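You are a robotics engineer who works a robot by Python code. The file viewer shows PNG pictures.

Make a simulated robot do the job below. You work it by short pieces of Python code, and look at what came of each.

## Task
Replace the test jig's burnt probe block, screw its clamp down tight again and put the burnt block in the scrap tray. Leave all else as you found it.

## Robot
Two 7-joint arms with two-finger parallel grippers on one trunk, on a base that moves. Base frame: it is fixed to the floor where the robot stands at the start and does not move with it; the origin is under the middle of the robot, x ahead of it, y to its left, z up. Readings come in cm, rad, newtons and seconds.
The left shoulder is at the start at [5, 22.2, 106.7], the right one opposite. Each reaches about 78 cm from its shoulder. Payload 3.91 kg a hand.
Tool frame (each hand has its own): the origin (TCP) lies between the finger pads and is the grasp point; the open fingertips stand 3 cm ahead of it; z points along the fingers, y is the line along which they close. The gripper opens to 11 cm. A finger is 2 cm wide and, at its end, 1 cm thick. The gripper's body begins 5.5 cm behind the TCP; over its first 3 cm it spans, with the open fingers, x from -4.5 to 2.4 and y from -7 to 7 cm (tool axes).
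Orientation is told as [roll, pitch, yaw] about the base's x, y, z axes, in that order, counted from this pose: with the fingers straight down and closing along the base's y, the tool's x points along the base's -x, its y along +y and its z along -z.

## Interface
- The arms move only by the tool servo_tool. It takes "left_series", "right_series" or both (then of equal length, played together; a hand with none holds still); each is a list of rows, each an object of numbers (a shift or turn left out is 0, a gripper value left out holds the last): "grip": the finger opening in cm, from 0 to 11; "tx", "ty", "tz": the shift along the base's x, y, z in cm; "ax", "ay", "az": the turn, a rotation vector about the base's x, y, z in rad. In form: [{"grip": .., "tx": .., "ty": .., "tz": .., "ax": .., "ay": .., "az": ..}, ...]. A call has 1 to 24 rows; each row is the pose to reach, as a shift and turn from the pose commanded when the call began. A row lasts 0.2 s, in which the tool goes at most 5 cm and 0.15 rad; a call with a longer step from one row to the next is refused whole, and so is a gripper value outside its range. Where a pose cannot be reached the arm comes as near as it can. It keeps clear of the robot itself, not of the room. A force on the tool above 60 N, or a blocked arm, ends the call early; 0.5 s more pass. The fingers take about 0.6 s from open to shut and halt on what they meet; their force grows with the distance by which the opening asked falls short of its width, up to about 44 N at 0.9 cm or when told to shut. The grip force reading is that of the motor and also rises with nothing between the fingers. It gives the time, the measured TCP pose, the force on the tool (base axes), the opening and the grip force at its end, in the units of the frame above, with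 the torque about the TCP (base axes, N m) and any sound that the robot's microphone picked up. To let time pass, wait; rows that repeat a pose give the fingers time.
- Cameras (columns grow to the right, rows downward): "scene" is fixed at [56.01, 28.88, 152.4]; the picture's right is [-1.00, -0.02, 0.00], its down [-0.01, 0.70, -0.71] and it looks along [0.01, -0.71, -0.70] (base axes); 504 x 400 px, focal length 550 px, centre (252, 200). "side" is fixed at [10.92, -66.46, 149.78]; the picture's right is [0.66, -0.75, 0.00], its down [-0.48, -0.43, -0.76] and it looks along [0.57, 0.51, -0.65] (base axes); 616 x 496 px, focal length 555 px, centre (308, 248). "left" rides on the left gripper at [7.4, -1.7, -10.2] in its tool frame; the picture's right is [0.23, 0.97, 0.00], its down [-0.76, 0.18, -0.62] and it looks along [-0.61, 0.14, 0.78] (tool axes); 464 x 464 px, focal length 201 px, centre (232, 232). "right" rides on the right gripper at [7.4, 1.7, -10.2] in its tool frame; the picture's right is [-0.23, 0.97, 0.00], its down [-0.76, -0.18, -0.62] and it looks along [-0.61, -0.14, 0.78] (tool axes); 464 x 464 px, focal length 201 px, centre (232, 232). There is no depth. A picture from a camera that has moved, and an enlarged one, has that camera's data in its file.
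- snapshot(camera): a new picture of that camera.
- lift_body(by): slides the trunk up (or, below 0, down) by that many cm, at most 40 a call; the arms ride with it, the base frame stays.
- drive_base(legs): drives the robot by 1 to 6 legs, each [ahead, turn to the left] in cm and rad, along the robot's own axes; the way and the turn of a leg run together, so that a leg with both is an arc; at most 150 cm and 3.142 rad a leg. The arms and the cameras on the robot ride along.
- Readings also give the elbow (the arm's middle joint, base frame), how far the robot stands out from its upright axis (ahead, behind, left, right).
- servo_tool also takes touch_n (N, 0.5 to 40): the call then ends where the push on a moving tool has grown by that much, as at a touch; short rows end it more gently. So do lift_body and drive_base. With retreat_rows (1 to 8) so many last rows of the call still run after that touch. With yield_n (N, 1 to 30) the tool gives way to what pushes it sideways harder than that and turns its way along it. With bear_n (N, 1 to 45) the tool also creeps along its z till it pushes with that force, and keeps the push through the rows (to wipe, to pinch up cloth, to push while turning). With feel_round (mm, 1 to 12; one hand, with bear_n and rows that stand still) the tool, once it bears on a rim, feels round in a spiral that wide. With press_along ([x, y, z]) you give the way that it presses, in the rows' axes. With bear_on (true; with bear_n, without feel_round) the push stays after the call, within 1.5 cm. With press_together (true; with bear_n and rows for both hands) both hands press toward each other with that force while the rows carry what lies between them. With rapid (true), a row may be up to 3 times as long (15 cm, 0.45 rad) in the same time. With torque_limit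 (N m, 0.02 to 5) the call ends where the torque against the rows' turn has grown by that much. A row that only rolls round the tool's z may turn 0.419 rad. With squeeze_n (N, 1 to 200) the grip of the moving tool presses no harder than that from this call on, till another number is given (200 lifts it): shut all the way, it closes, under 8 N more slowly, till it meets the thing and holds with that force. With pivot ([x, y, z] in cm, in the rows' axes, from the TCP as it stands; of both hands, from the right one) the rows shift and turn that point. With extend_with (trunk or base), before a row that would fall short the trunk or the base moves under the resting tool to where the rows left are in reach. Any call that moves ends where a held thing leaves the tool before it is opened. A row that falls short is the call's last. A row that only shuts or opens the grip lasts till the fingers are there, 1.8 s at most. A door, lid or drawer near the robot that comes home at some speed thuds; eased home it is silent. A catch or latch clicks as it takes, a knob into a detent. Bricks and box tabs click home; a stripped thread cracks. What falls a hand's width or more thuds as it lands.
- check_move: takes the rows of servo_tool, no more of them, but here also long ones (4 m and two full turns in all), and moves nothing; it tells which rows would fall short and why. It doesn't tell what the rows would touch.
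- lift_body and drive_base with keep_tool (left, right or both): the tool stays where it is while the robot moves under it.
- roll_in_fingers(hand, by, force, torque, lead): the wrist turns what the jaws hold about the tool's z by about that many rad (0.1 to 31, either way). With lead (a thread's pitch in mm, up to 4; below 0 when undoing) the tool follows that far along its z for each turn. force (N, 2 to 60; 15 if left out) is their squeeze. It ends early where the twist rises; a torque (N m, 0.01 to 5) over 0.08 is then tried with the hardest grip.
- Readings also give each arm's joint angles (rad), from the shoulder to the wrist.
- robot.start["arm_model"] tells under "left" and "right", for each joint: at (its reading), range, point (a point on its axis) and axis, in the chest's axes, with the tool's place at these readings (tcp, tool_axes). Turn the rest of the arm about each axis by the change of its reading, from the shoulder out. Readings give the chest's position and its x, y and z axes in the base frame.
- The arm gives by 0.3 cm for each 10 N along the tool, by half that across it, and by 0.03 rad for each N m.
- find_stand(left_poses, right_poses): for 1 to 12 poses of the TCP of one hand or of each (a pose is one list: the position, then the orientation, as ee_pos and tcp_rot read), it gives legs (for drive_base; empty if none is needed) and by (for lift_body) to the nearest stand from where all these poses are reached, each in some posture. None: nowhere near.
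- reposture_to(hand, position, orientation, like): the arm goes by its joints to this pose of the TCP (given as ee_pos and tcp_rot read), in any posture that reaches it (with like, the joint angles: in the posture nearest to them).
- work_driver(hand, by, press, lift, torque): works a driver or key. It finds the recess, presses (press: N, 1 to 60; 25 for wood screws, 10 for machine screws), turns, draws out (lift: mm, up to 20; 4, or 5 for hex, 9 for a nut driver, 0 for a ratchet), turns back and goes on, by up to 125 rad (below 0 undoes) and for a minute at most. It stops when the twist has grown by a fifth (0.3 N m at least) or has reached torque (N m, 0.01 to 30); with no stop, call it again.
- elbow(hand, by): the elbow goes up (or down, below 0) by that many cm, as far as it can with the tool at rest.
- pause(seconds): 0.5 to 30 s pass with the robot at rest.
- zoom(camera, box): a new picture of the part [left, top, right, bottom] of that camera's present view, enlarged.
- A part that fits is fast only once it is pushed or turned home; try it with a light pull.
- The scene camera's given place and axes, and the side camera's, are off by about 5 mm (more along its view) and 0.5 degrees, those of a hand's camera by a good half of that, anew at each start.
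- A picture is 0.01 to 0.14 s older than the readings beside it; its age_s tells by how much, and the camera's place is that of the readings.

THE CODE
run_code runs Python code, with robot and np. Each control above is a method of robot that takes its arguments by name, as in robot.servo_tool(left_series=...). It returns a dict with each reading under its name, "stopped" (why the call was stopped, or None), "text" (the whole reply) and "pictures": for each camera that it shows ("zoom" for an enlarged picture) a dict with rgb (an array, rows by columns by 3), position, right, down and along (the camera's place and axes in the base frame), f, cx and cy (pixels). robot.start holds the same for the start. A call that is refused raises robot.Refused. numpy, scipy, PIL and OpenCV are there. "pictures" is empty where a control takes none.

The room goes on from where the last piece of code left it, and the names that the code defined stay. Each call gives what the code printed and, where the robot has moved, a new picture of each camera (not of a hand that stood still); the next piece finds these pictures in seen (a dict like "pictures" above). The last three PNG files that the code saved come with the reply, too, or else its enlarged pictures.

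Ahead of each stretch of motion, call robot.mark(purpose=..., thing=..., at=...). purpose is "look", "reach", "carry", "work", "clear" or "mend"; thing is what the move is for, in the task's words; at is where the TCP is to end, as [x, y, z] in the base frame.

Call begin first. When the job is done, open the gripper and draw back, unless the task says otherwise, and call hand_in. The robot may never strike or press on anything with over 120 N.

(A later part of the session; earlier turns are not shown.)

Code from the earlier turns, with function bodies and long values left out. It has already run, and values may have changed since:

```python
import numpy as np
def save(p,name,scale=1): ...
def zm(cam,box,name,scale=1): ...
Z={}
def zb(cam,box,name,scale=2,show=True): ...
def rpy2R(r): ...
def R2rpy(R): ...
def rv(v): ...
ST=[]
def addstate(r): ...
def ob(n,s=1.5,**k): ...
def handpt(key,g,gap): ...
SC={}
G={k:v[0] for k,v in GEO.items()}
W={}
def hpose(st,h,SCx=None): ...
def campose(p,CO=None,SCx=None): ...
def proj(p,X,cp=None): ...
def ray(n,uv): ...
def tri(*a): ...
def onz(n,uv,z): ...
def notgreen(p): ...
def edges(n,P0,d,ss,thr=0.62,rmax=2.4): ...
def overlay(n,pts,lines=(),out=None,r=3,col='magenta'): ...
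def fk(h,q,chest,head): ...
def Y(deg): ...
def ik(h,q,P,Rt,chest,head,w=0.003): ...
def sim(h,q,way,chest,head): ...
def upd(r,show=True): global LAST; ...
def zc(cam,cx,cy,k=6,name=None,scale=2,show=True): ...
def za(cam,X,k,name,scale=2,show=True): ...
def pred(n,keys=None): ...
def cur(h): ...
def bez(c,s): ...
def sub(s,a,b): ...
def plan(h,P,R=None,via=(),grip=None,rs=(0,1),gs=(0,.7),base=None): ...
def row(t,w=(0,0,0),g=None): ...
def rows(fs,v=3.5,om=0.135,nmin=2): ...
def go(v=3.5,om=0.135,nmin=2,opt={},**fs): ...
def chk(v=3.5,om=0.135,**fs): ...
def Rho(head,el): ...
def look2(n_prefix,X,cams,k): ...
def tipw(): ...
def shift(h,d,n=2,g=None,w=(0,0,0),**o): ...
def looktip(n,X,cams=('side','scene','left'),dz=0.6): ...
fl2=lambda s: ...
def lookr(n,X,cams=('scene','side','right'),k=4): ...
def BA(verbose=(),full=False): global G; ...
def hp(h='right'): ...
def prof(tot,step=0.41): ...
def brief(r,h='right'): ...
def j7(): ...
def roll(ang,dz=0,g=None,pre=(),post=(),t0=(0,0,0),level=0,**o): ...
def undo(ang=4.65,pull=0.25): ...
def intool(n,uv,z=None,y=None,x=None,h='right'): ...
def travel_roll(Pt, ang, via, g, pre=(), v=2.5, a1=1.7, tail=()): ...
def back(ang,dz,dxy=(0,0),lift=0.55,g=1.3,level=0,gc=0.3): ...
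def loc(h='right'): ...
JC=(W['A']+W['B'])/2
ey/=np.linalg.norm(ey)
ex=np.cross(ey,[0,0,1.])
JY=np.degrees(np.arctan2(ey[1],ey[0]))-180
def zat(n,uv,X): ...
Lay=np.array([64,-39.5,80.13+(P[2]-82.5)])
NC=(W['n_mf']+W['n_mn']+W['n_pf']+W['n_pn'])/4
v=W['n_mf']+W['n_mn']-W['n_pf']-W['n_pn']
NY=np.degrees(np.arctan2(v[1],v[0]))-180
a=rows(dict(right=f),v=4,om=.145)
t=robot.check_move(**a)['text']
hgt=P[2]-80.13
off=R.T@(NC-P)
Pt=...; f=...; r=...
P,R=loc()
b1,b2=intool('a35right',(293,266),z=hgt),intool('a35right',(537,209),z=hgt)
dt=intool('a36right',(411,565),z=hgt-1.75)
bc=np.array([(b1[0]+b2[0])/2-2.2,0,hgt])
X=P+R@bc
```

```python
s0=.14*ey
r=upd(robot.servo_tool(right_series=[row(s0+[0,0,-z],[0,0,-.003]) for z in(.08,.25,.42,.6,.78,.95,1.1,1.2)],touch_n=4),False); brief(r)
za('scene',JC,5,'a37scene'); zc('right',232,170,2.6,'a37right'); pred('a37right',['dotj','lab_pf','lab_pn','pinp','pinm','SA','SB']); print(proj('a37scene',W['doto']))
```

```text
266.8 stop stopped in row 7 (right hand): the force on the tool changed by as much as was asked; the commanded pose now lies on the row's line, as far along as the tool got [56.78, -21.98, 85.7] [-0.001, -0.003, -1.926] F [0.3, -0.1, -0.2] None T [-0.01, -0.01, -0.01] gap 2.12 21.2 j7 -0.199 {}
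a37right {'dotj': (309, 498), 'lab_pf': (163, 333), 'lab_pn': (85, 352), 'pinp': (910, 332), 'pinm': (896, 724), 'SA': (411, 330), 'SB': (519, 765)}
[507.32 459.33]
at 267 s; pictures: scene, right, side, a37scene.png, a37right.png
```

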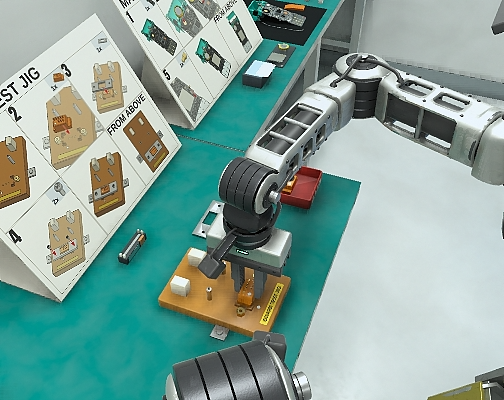

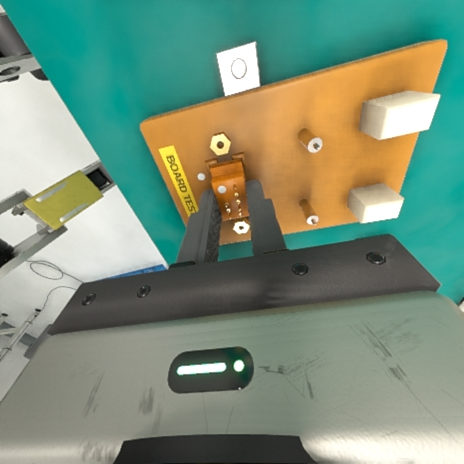

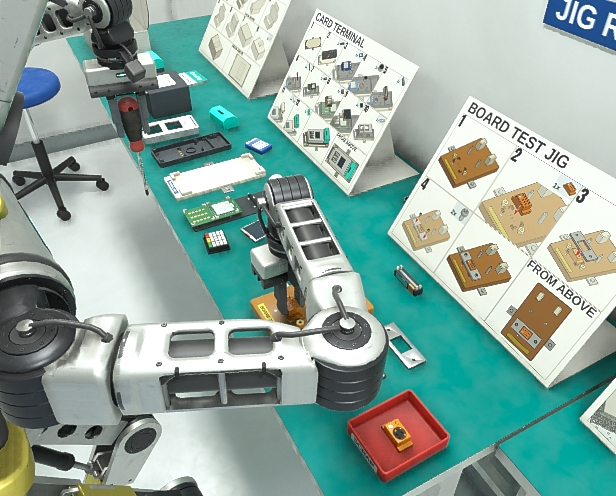

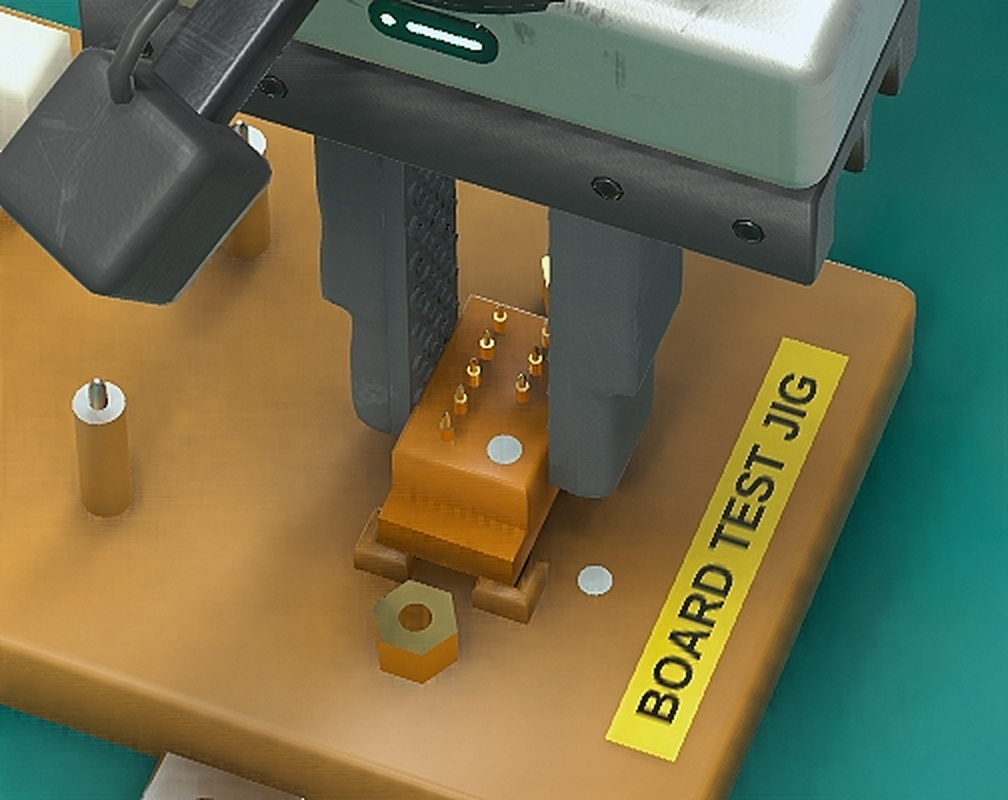

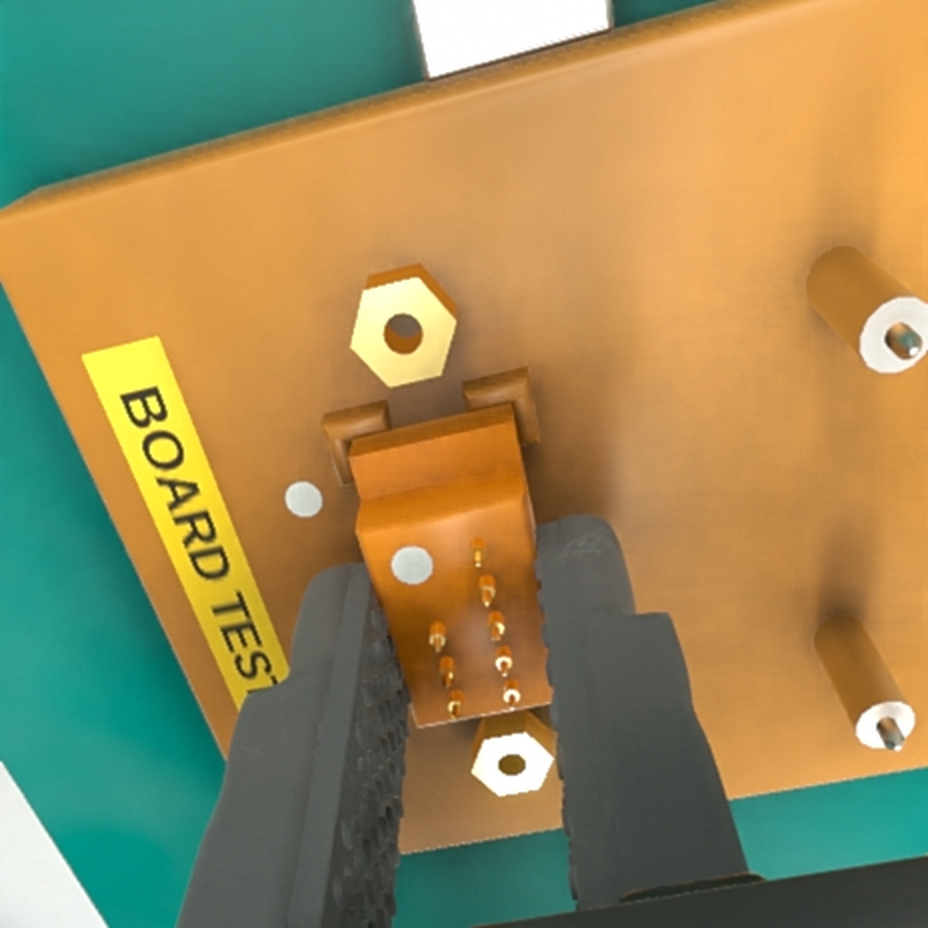

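```python
s0=-.03*ex
robot.mark(purpose='work',thing='new probe block',at=(cur('right')[0]+[0,0,-.3]).tolist())
r=upd(robot.servo_tool(right_series=[row(s0+[0,0,-z]) for z in(.2,.38)]),False); brief(r)
za('scene',JC,5,'a38scene')
```

```text
267.5 stop None [56.82, -22.03, 85.48] [-0.001, -0.002, -1.926] F [-0.3, -1.7, 3.0] None T [-0.02, -0.01, -0.01] gap 2.12 20.7 j7 -0.201 {}
at 268 s; pictures: scene, side, a38scene.png
```

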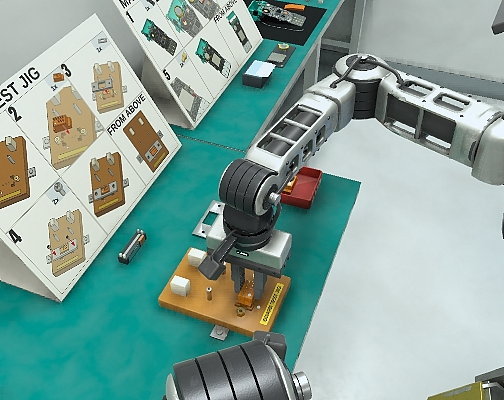

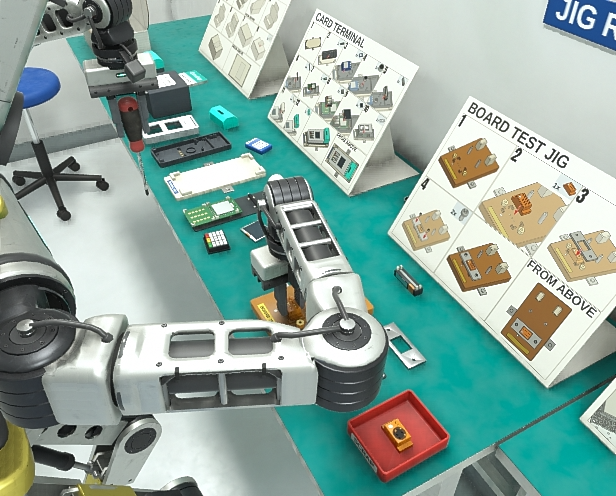

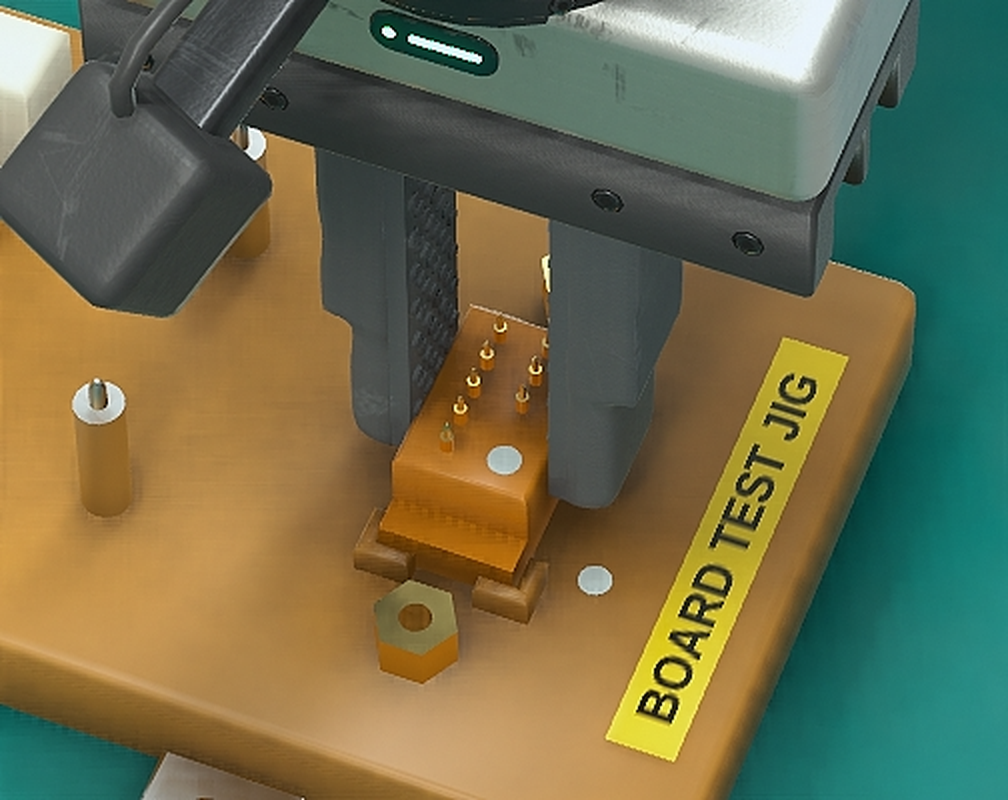

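```python
robot.mark(purpose='clear',thing='new probe block',at=cur('right')[0].tolist())
brief(upd(robot.servo_tool(right_series=[row([0,0,0],g=3.6)]),False))
P=cur('right')[0]; Pt=np.array([64.07,-39.42,83.55])
robot.mark(purpose='reach',thing='clamp',at=(Pt-[0,0,.4]).tolist())
r=go(v=3,right=plan('right',Pt,Y(JY),via=[P+[0,0,6],P+[0,-2,6],Pt+[0,0,10],Pt+[0,0,4]],grip=4.6,gs=(.1,.5)))
za('scene',JC,6,'b39jig'); za('scene',Lay-[0,0,2],5,'b39scene'); zc('right',190,190,2.3,'b39right'); pred('b39right')
```

```text
268.1 stop None [56.9, -21.98, 85.32] [-0.001, -0.002, -1.926] F [-0.3, -0.3, 0.0] [0.0, -0.31, 1.05] T [0.0, 0.03, 0.0] gap 3.58 0.1 j7 -0.201 {}
stopped: None
left [57.05, 15.85, 104.46] [0.004, -0.006, 1.082] F [0.5, 0.6, -0.2] T [0.01, 0.02, 0.02] gap 3.24 44.2 q [2.107, 1.065, -1.573, 2.025, -1.119, 1.874, -0.833]
right [64.1, -39.35, 83.39] [0.0, 0.0, -1.927] F [-0.5, 0.1, 0.4] T [-0.04, 0.0, -0.02] gap 4.6 0.1 q [1.463, 0.792, -1.515, 1.377, -1.641, 1.536, -0.829]
b39right {'H1': (217, 572), 'H2': (285, 680), 'r_mf': (374, 717), 'r_mn': (258, 738), 'r_pf': (248, 494), 'r_pn': (110, 523), 'rv1': (94, 479), 'rv2': (408, 709)}
at 271 s; pictures: scene, right, side, b39jig.png, b39scene.png, b39right.png
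```

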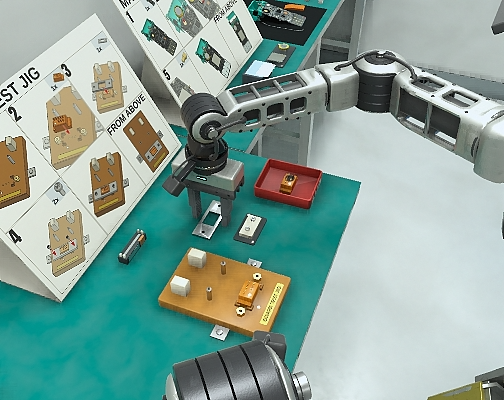

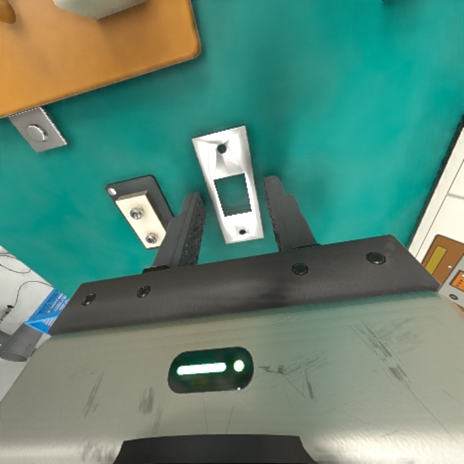

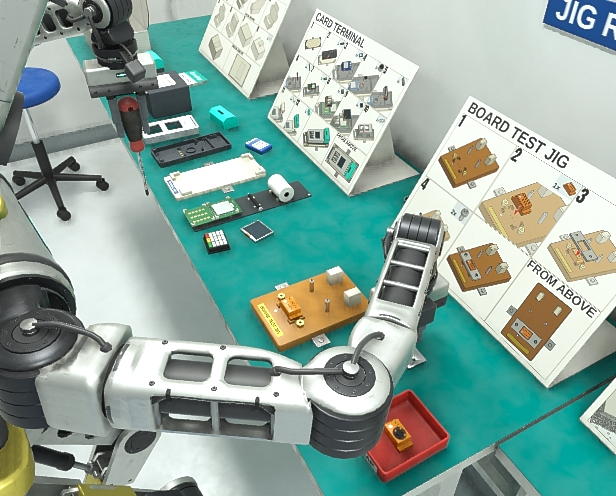

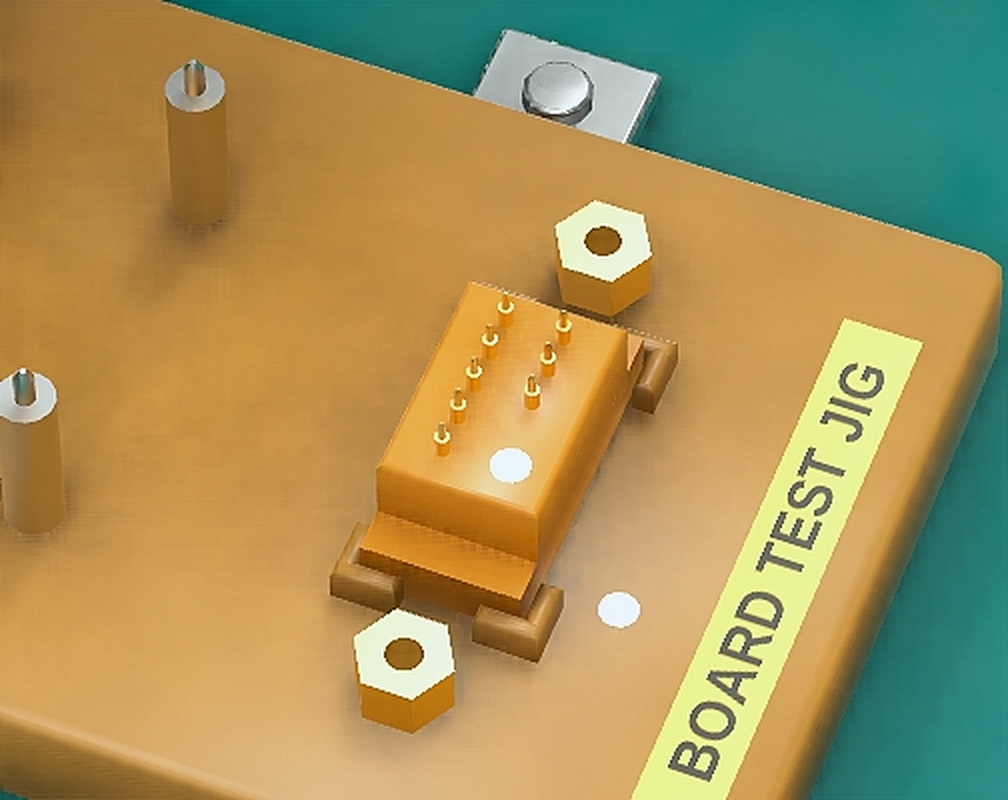

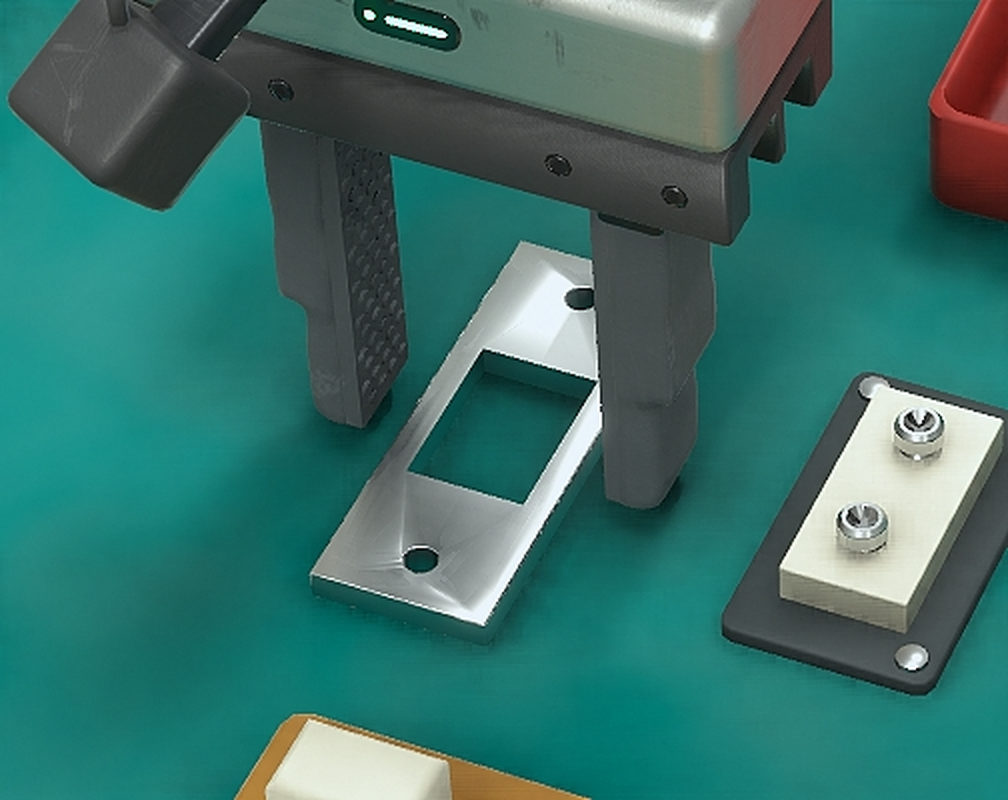

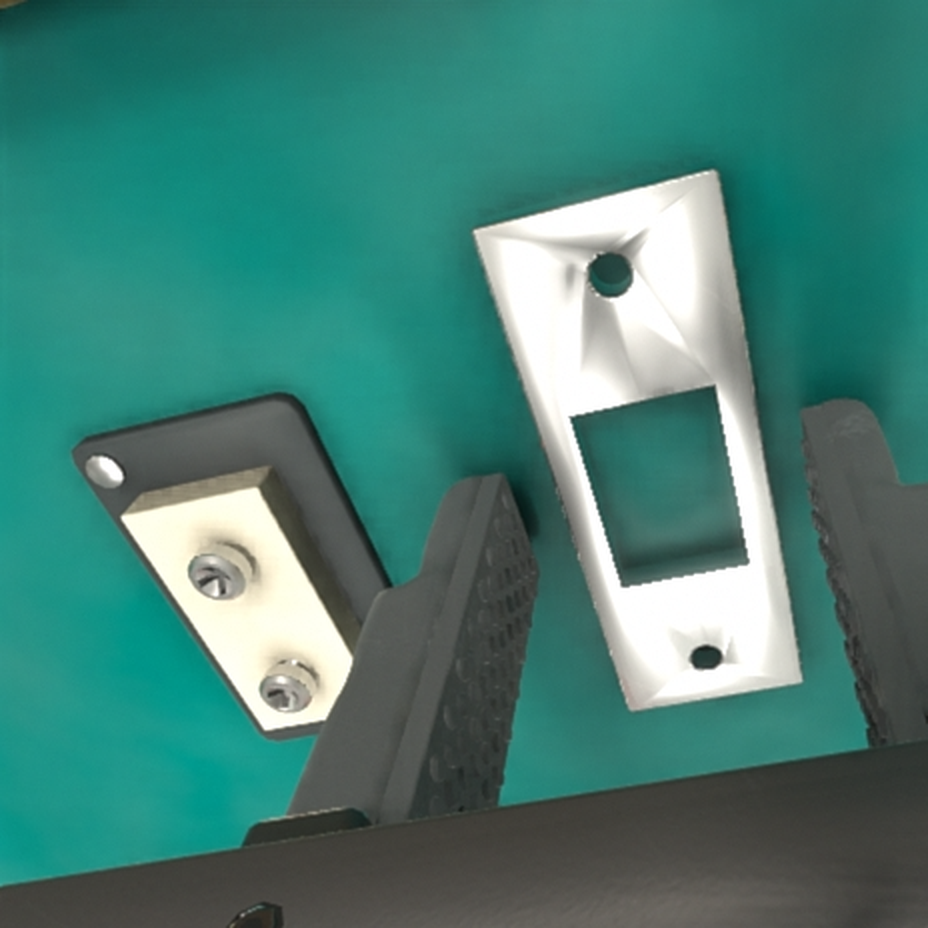

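```python
ob('b39right',2,r_mn=(265,732),r_pf=(258,486),r_pn=(120,515),rv1=(104,470))
ob('b39scene',H_right_bi_pp=(281,90),H_right_bi_pm=(557,165),H_right_bo_pm=(674,197)); ob('b39scene',3,H_right_pad_pm=(606,498),H_right_pad_pp=(363,428),H_right_pad_mp=(408,357))
P,R=loc()
kA,kB=onz('b39right',(610,274),80.63),onz('b39right',(706,657),80.63); kc=(kA+kB)/2
print(P,kA,kB,onz('b39scene',(421,559),80.63),[onz('b39right',u,80.63)-kc for u in[(569,417),(715,385),(749,564),(621,587)]])
d=np.array([kc[0],kc[1],80.13+.1+G['padz']])-P; print(d); assert np.linalg.norm(d)<.6
r=upd(robot.servo_tool(right_series=[row(d),row(d),row(d,g=2.75)]),False); brief(r)
zc('right',190,190,2.3,'b40right')
if 3.2<r['right_finger_gap']<3.5:
    P=cur('right')[0]; Pt=np.array([JC[0]+.03,JC[1]+.02,87.0])
    robot.mark(purpose='carry',thing='clamp',at=[Pt[0],Pt[1],85.5])
    r=go(v=3,right=plan('right',Pt,Y(JY),via=[P+[0,0,5],P+[0,0,12],Pt+[0,-1,5],Pt+[0,0,4]]))
    za('scene',JC,5,'b41scene'); zc('right',232,170,2.6,'b41right'); pred('b41right',['dotj','lab_pf','lab_pn','pinp','pinm','SA','SB'])
```

```text
loc [-0.083  0.028  0.15 ] res 1.2 sd [0.012 0.016 0.022]
[ 64.017 -39.322  83.54 ] [ 65.303 -36.024  80.63 ] [ 62.855 -42.594  80.63 ] [ 65.292 -36.073  80.63 ] [array([-0.518,  1.902,  0.   ]), array([1.618, 1.112, 0.   ]), array([ 0.461, -1.938,  0.   ]), array([-1.648, -1.13 ,  0.   ])]
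[ 0.062  0.013 -0.405]
271.7 stop None [64.15, -39.23, 83.12] [-0.002, -0.001, -1.93] F [-0.9, -1.1, -0.2] [-0.43, -0.05, 0.46] T [0.0, -0.01, 0.0] gap 3.33 28.1 j7 -0.827 {}
stopped: None
left [57.06, 15.84, 104.46] [0.004, -0.006, 1.082] F [-0.6, -0.1, -0.9] T [-0.02, 0.0, -0.01] gap 3.24 44.0 q [2.107, 1.065, -1.573, 2.025, -1.119, 1.874, -0.833]
right [56.95, -22.04, 87.14] [-0.002, -0.001, -1.93] F [-0.4, -0.5, -1.1] T [0.01, 0.01, 0.0] gap 3.33 27.8 q [1.529, 0.642, -1.517, 1.854, -1.593, 1.609, -0.199]
b41right {'dotj': (309, 464), 'lab_pf': (174, 308), 'lab_pn': (102, 326), 'pinp': (855, 299), 'pinm': (855, 670), 'SA': (402, 303), 'SB': (507, 717)}
at 274 s; pictures: scene, right, side, b40right.png, b41scene.png, b41right.png
```

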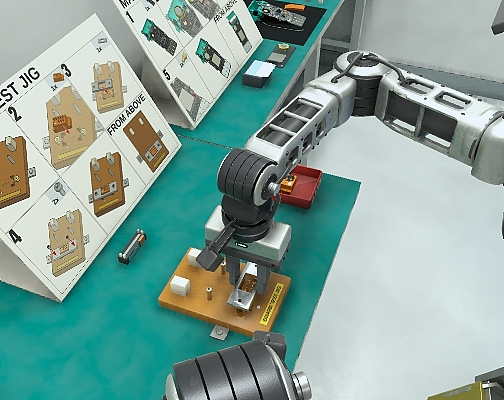

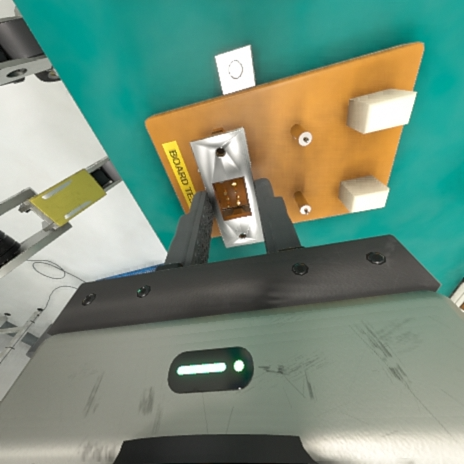

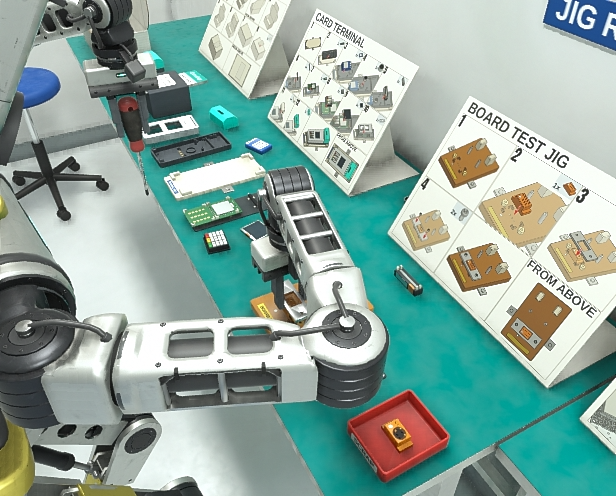

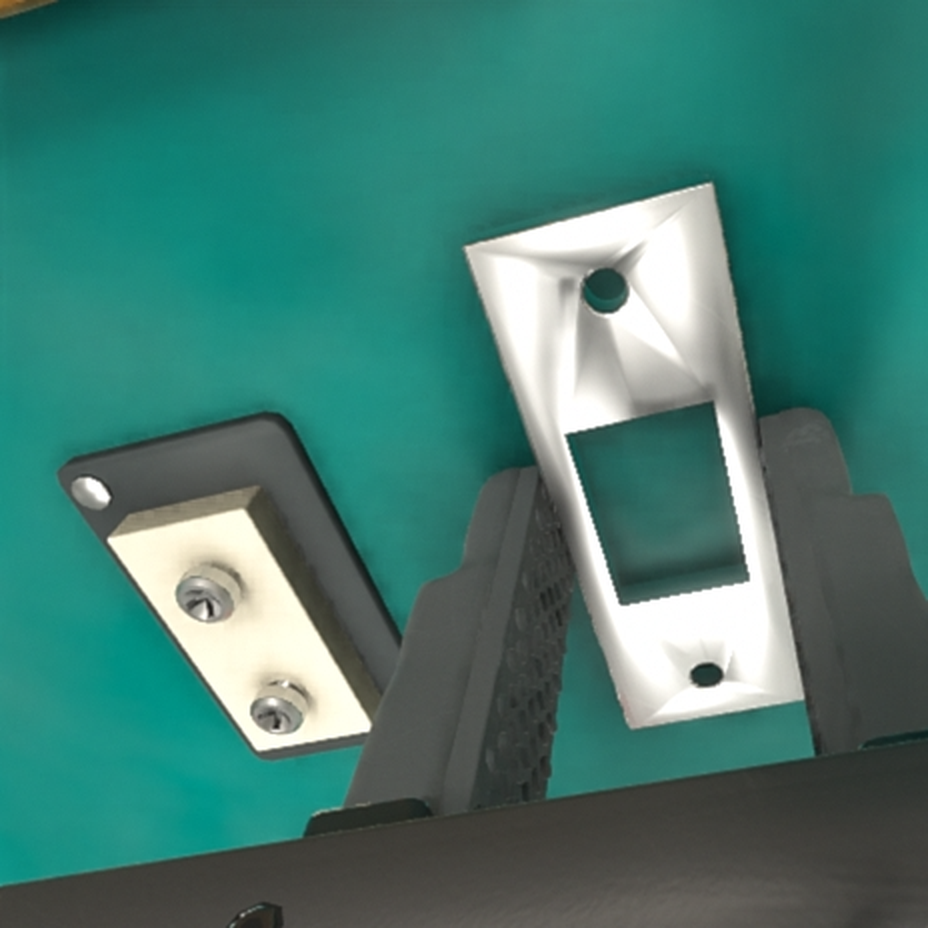

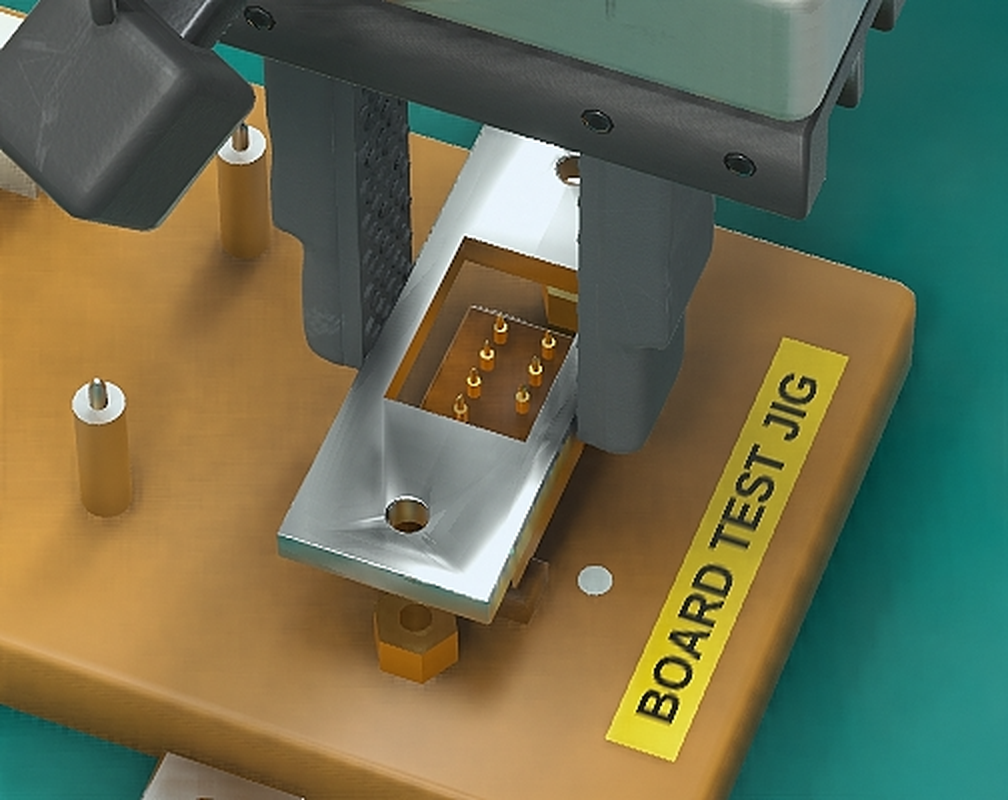

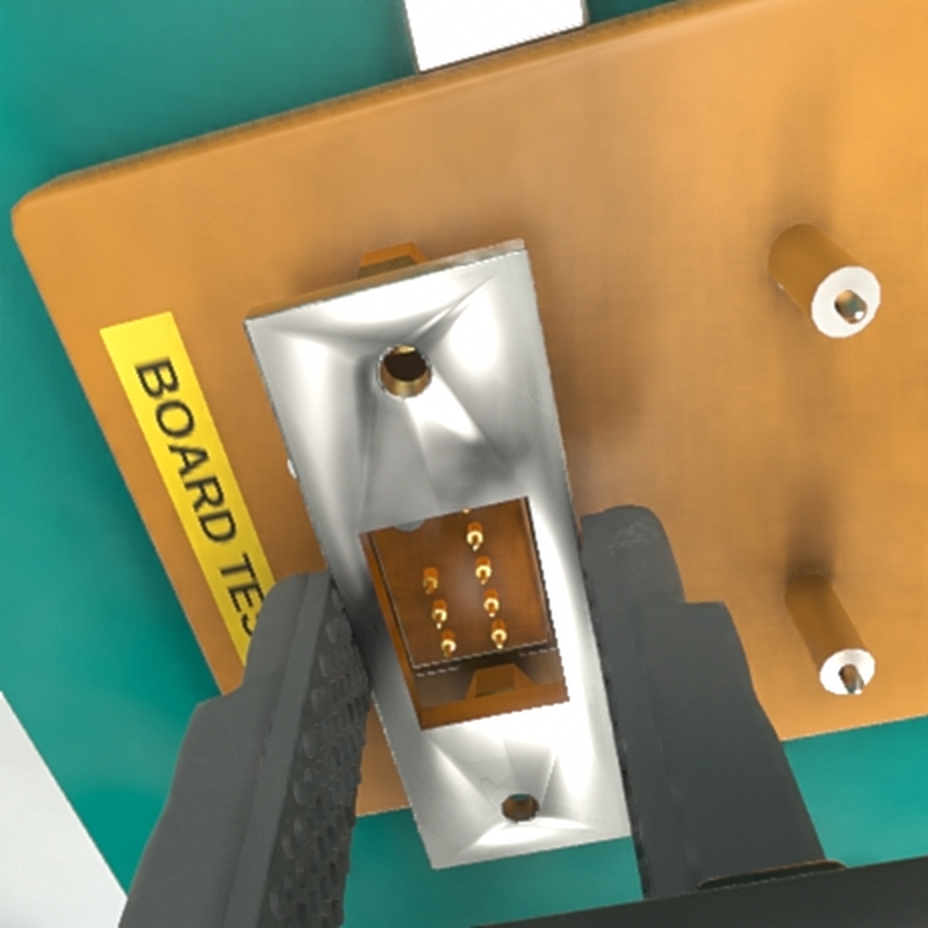

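```python
def locst(st,h='right'):
    ST.append(ST[st]); n=len(ST)-1; ch_=[k for k in Z if Z[k]['st']==st]
    for k in ch_: Z[k]['st']=n
    try: loc(h); SC[(st,h)]=SC.pop((n,h))
    finally:
        for k in ch_: Z[k]['st']=st
        ST.pop()
    return hpose(st,h)
ob('b40right',2,r_mn=(257,752),r_pf=(246,508),r_pn=(106,538),rv1=(91,492))
Pg,Rg=locst(Z['b40right']['st']); zt=Pg[2]-80.63
# scale of the clamp itself fixes its depth in the hand
for z in(zt-.1,zt,zt+.1):
    a_,b_=intool('b41right',(405,371),z=z),intool('b41right',(520,807),z=z); print(z,a_,b_,np.linalg.norm(a_-b_))
ob('b41right',2,lab_pf=(171,311),lab_pn=(100,329),pinp=(845,301),pinm=(847,672))
ob('b41scene',H_right_bi_pp=(259,17),H_right_bi_pm=(597,121),H_right_bo_pm=(739,164)); ob('b41scene',3,H_right_pad_pm=(576,441))
P,R=loc()
KA,KB=intool('b41right',(405,371),z=zt),intool('b41right',(520,807),z=zt)
def koff():
    P,R=hp()
    for K,S in((KA,'SA'),(KB,'SB')):
        X=P+R@K; print(S,'need ex,ey',np.dot(W[S]-X,ex).round(3),np.dot(W[S]-X,ey).round(3),'z',X[2].round(2))
    return (W['SA']+W['SB'])/2-(P+R@(KA+KB)/2)
d=koff(); print(proj('b41scene',P+R@KA),(408,515))
X=onz('b39jig',(511,465),W['doto'][2])-W['doto']; print('block off',np.dot(X,ex),np.dot(X,ey))
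```

```text
loc [-0.021 -0.035  0.   ] res 0.4 sd [0.047 0.02  0.053]
2.3903592054192813 [3.493 0.002 2.39 ] [-3.453  0.042  2.39 ] 6.945535235283079
2.4903592054192814 [ 3.464 -0.01   2.49 ] [-3.536  0.03   2.49 ] 6.999742239303498
2.5903592054192814 [ 3.435 -0.023  2.59 ] [-3.619  0.018  2.59 ] 7.053949243323913
loc [0.096 0.006 0.045] res 1.1 sd [0.009 0.017 0.028]
SA need ex,ey -0.177 0.19 z 84.69
SB need ex,ey -0.195 0.186 z 84.7
[406.992 515.61 ] (408, 515)
block off 0.03609882927286978 0.015110719646047727
at 274 s; pictures: none, as the robot has not moved
```

```python
s0=-.17*ex+.19*ey
r=upd(robot.servo_tool(right_series=[row(s0*.7+[0,0,-.2]),row(s0+[0,0,-.48])]),False); brief(r)
za('scene',JC,5,'b42scene'); zc('right',232,170,2.6,'b42right'); pred('b42right',['dotj','lab_pf','lab_pn','pinp','pinm'])
```

```text
274.9 stop None [56.76, -21.88, 86.62] [0.0, -0.001, -1.93] F [0.2, 0.4, -0.7] None T [-0.02, 0.02, -0.01] gap 3.33 27.4 j7 -0.188 {}
b42right {'dotj': (321, 479), 'lab_pf': (184, 321), 'lab_pn': (109, 339), 'pinp': (887, 314), 'pinm': (880, 690)}
at 275 s; pictures: scene, right, side, b42scene.png, b42right.png
```

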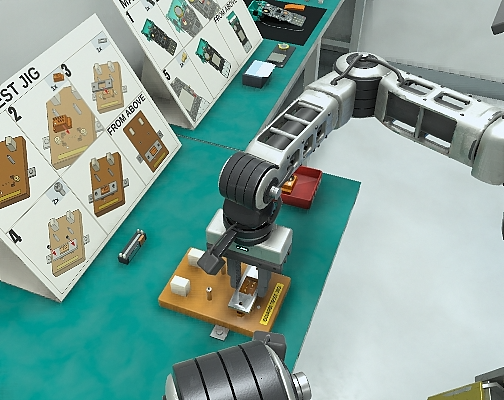

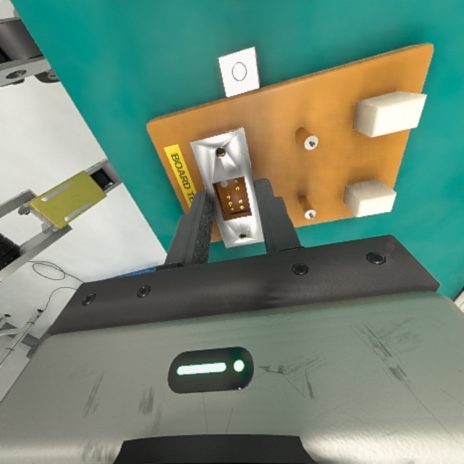

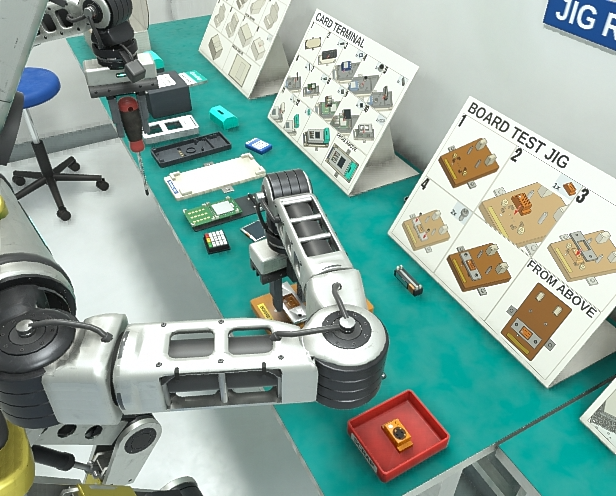

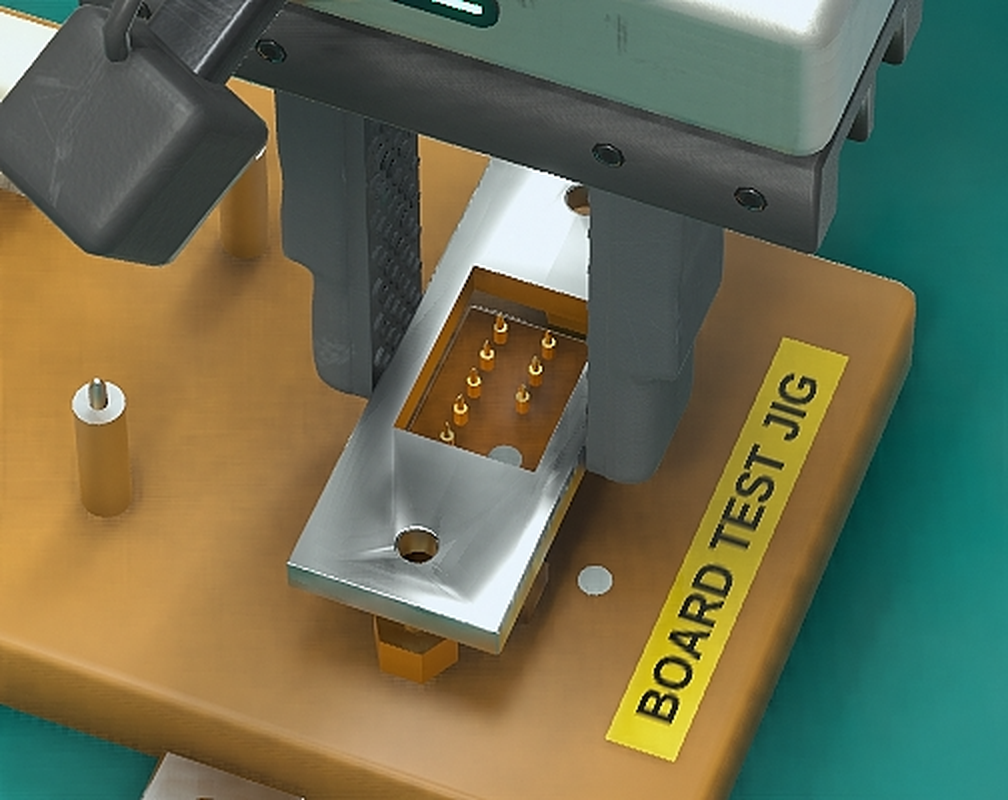

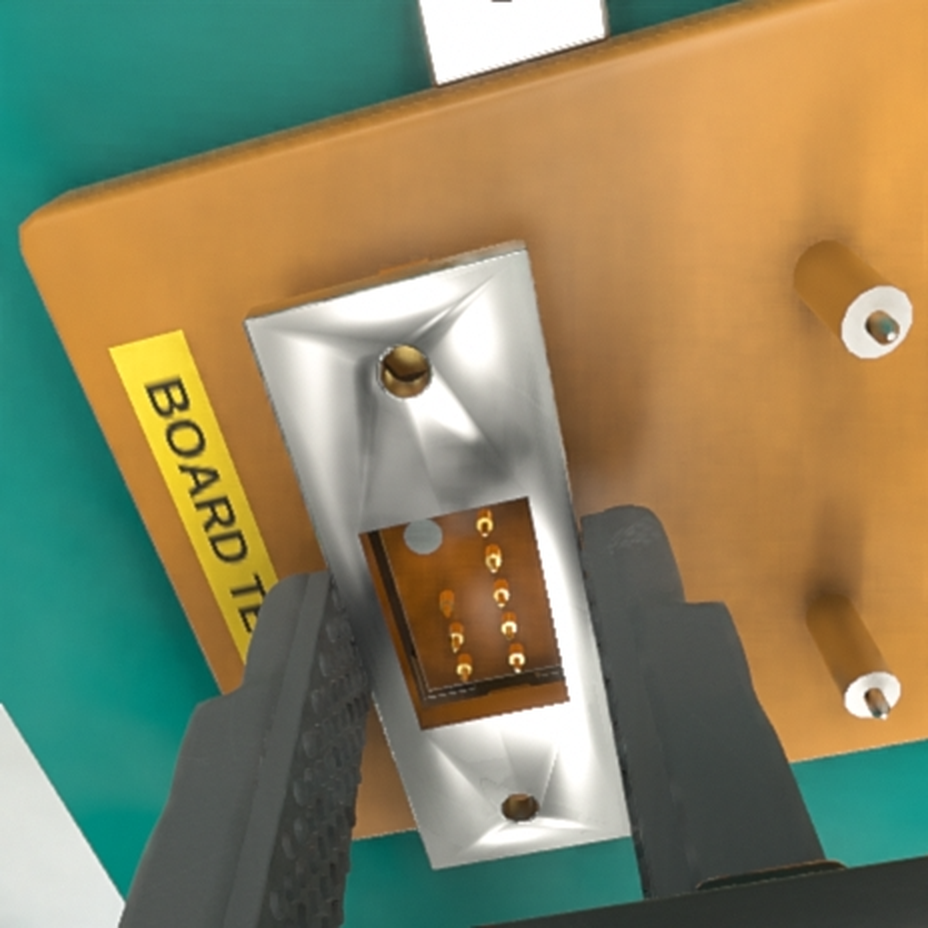

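```python
ob('b42right',2,lab_pf=(181,330),lab_pn=(108,348),pinp=(877,321),pinm=(872,695))
ob('b42scene',H_right_bi_pp=(270,51),H_right_bi_pm=(608,155),H_right_bo_pm=(750,199)); ob('b42scene',3,H_right_pad_pm=(585,471))
P,R=loc(); d=koff(); s0=np.array([d[0],d[1],0])+.015*ex; print(s0); assert np.linalg.norm(s0)<.2
dz=(P+R@KA)[2]-83.0
r=upd(robot.servo_tool(right_series=[row(s0+[0,0,-z]) for z in np.r_[.03,np.linspace(.18,dz+.05,7)]],touch_n=5),False); brief(r)
za('scene',JC,5,'b43scene'); zc('right',232,170,2.6,'b43right'); pred('b43right',['dotj','lab_pf','lab_pn','pinp','pinm'])
```

```text
loc [0.137 0.059 0.074] res 1.0 sd [0.009 0.016 0.028]
SA need ex,ey 0.033 0.041 z 84.2
SB need ex,ey 0.018 0.037 z 84.2
[0.052 0.022 0.   ]
276.8 stop None [56.94, -21.66, 85.48] [0.0, 0.001, -1.93] F [-0.3, -0.6, 4.4] None T [0.01, 0.01, 0.0] gap 3.33 28.0 j7 -0.188 {}
b43right {'dotj': (312, 529), 'lab_pf': (167, 368), 'lab_pn': (89, 387), 'pinp': (911, 370), 'pinm': (898, 753)}
at 277 s; pictures: scene, right, side, b43scene.png, b43right.png
```

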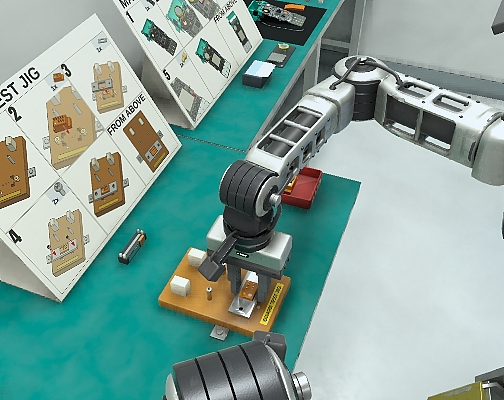

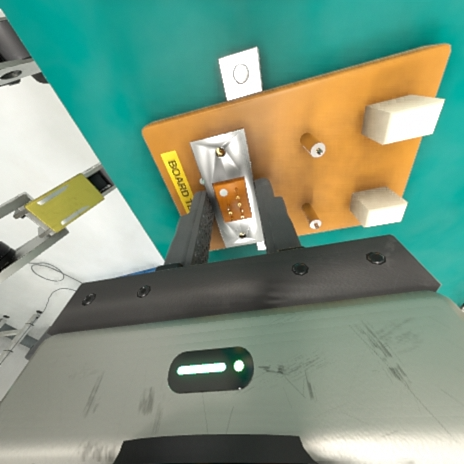

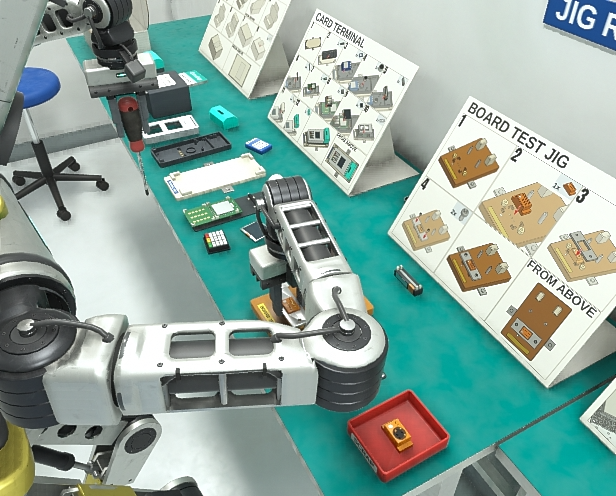

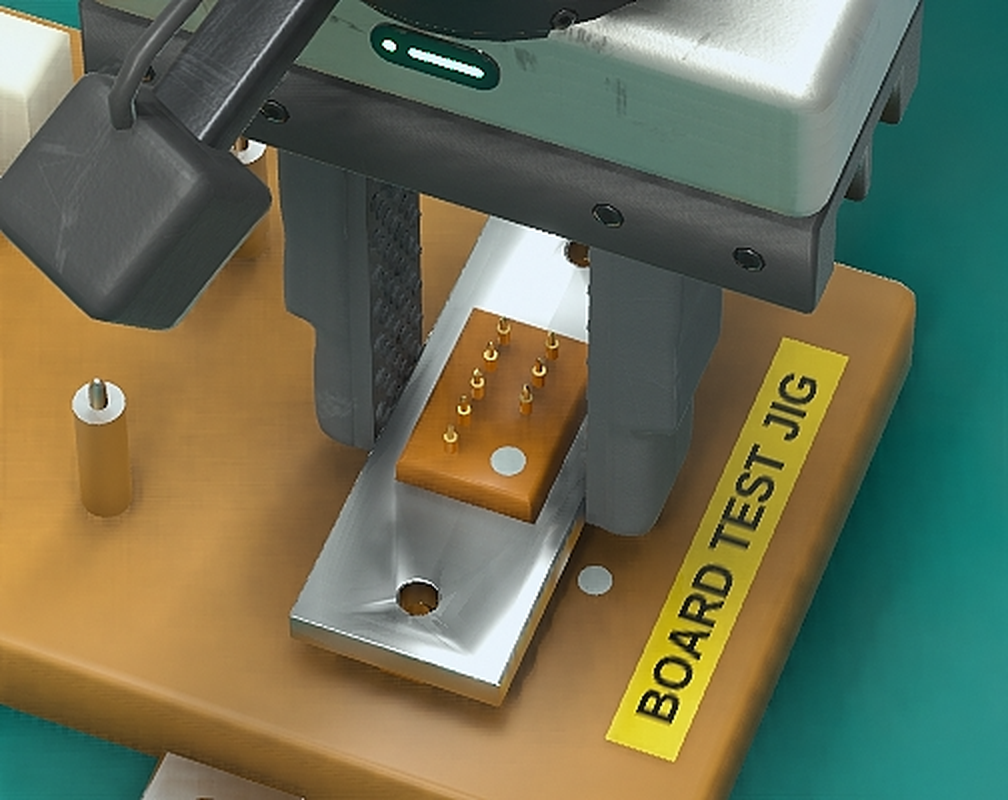

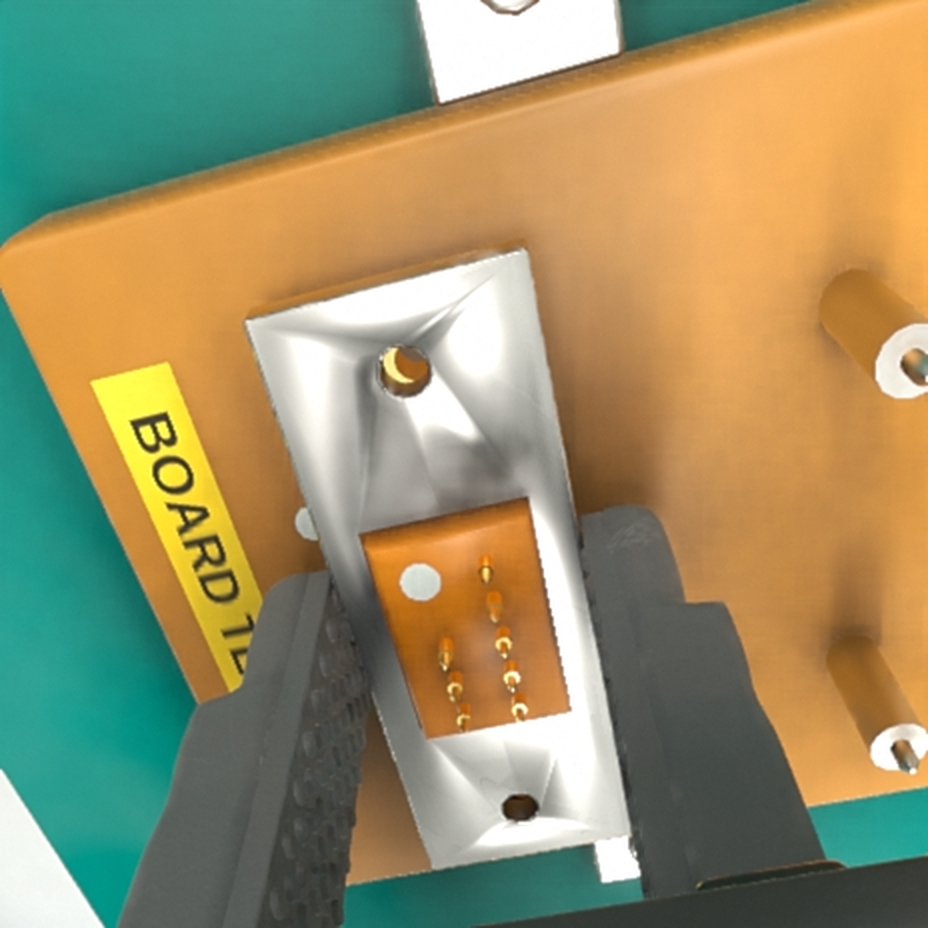

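```python
ob('b43right',2,lab_pf=(167,362),lab_pn=(90,381),pinm=(898,747))
ob('b43scene',H_right_bi_pp=(273,111),H_right_bi_pm=(607,215),H_right_bo_pm=(748,259)); ob('b43scene',3,H_right_pad_pm=(585,523))
P,R=loc(); d=koff(); X=W['SA']-onz('b43scene',(418,597),83.0); print(np.dot(X,ex),np.dot(X,ey))
print('hole dia',np.linalg.norm(intool('b41right',(379,371),z=zt)-intool('b41right',(431,371),z=zt)))
```

```text
loc [-0.032 -0.046  0.046] res 0.4 sd [0.011 0.017 0.027]
SA need ex,ey 0.063 -0.074 z 83.04
SB need ex,ey 0.042 -0.078 z 83.03
0.05370877844296712 -0.011382325474127953
hole dia 0.6234835517040493
at 277 s; pictures: none, as the robot has not moved
```

```python
s0=.055*ex-.045*ey
r=upd(robot.servo_tool(right_series=[row(s0+[0,0,.13])]),False); brief(r)
za('scene',JC,5,'b44scene'); zc('right',232,170,2.6,'b44right'); print(proj('b44scene',[*W['SA'][:2],83]))
```

```text
277.2 stop None [56.91, -21.96, 85.46] [-0.003, 0.0, -1.932] F [0.0, -0.7, 0.9] None T [0.05, 0.0, 0.03] gap 3.33 27.3 j7 -0.19 {}
[414.785 595.388]
at 277 s; pictures: scene, side, b44scene.png, b44right.png
```

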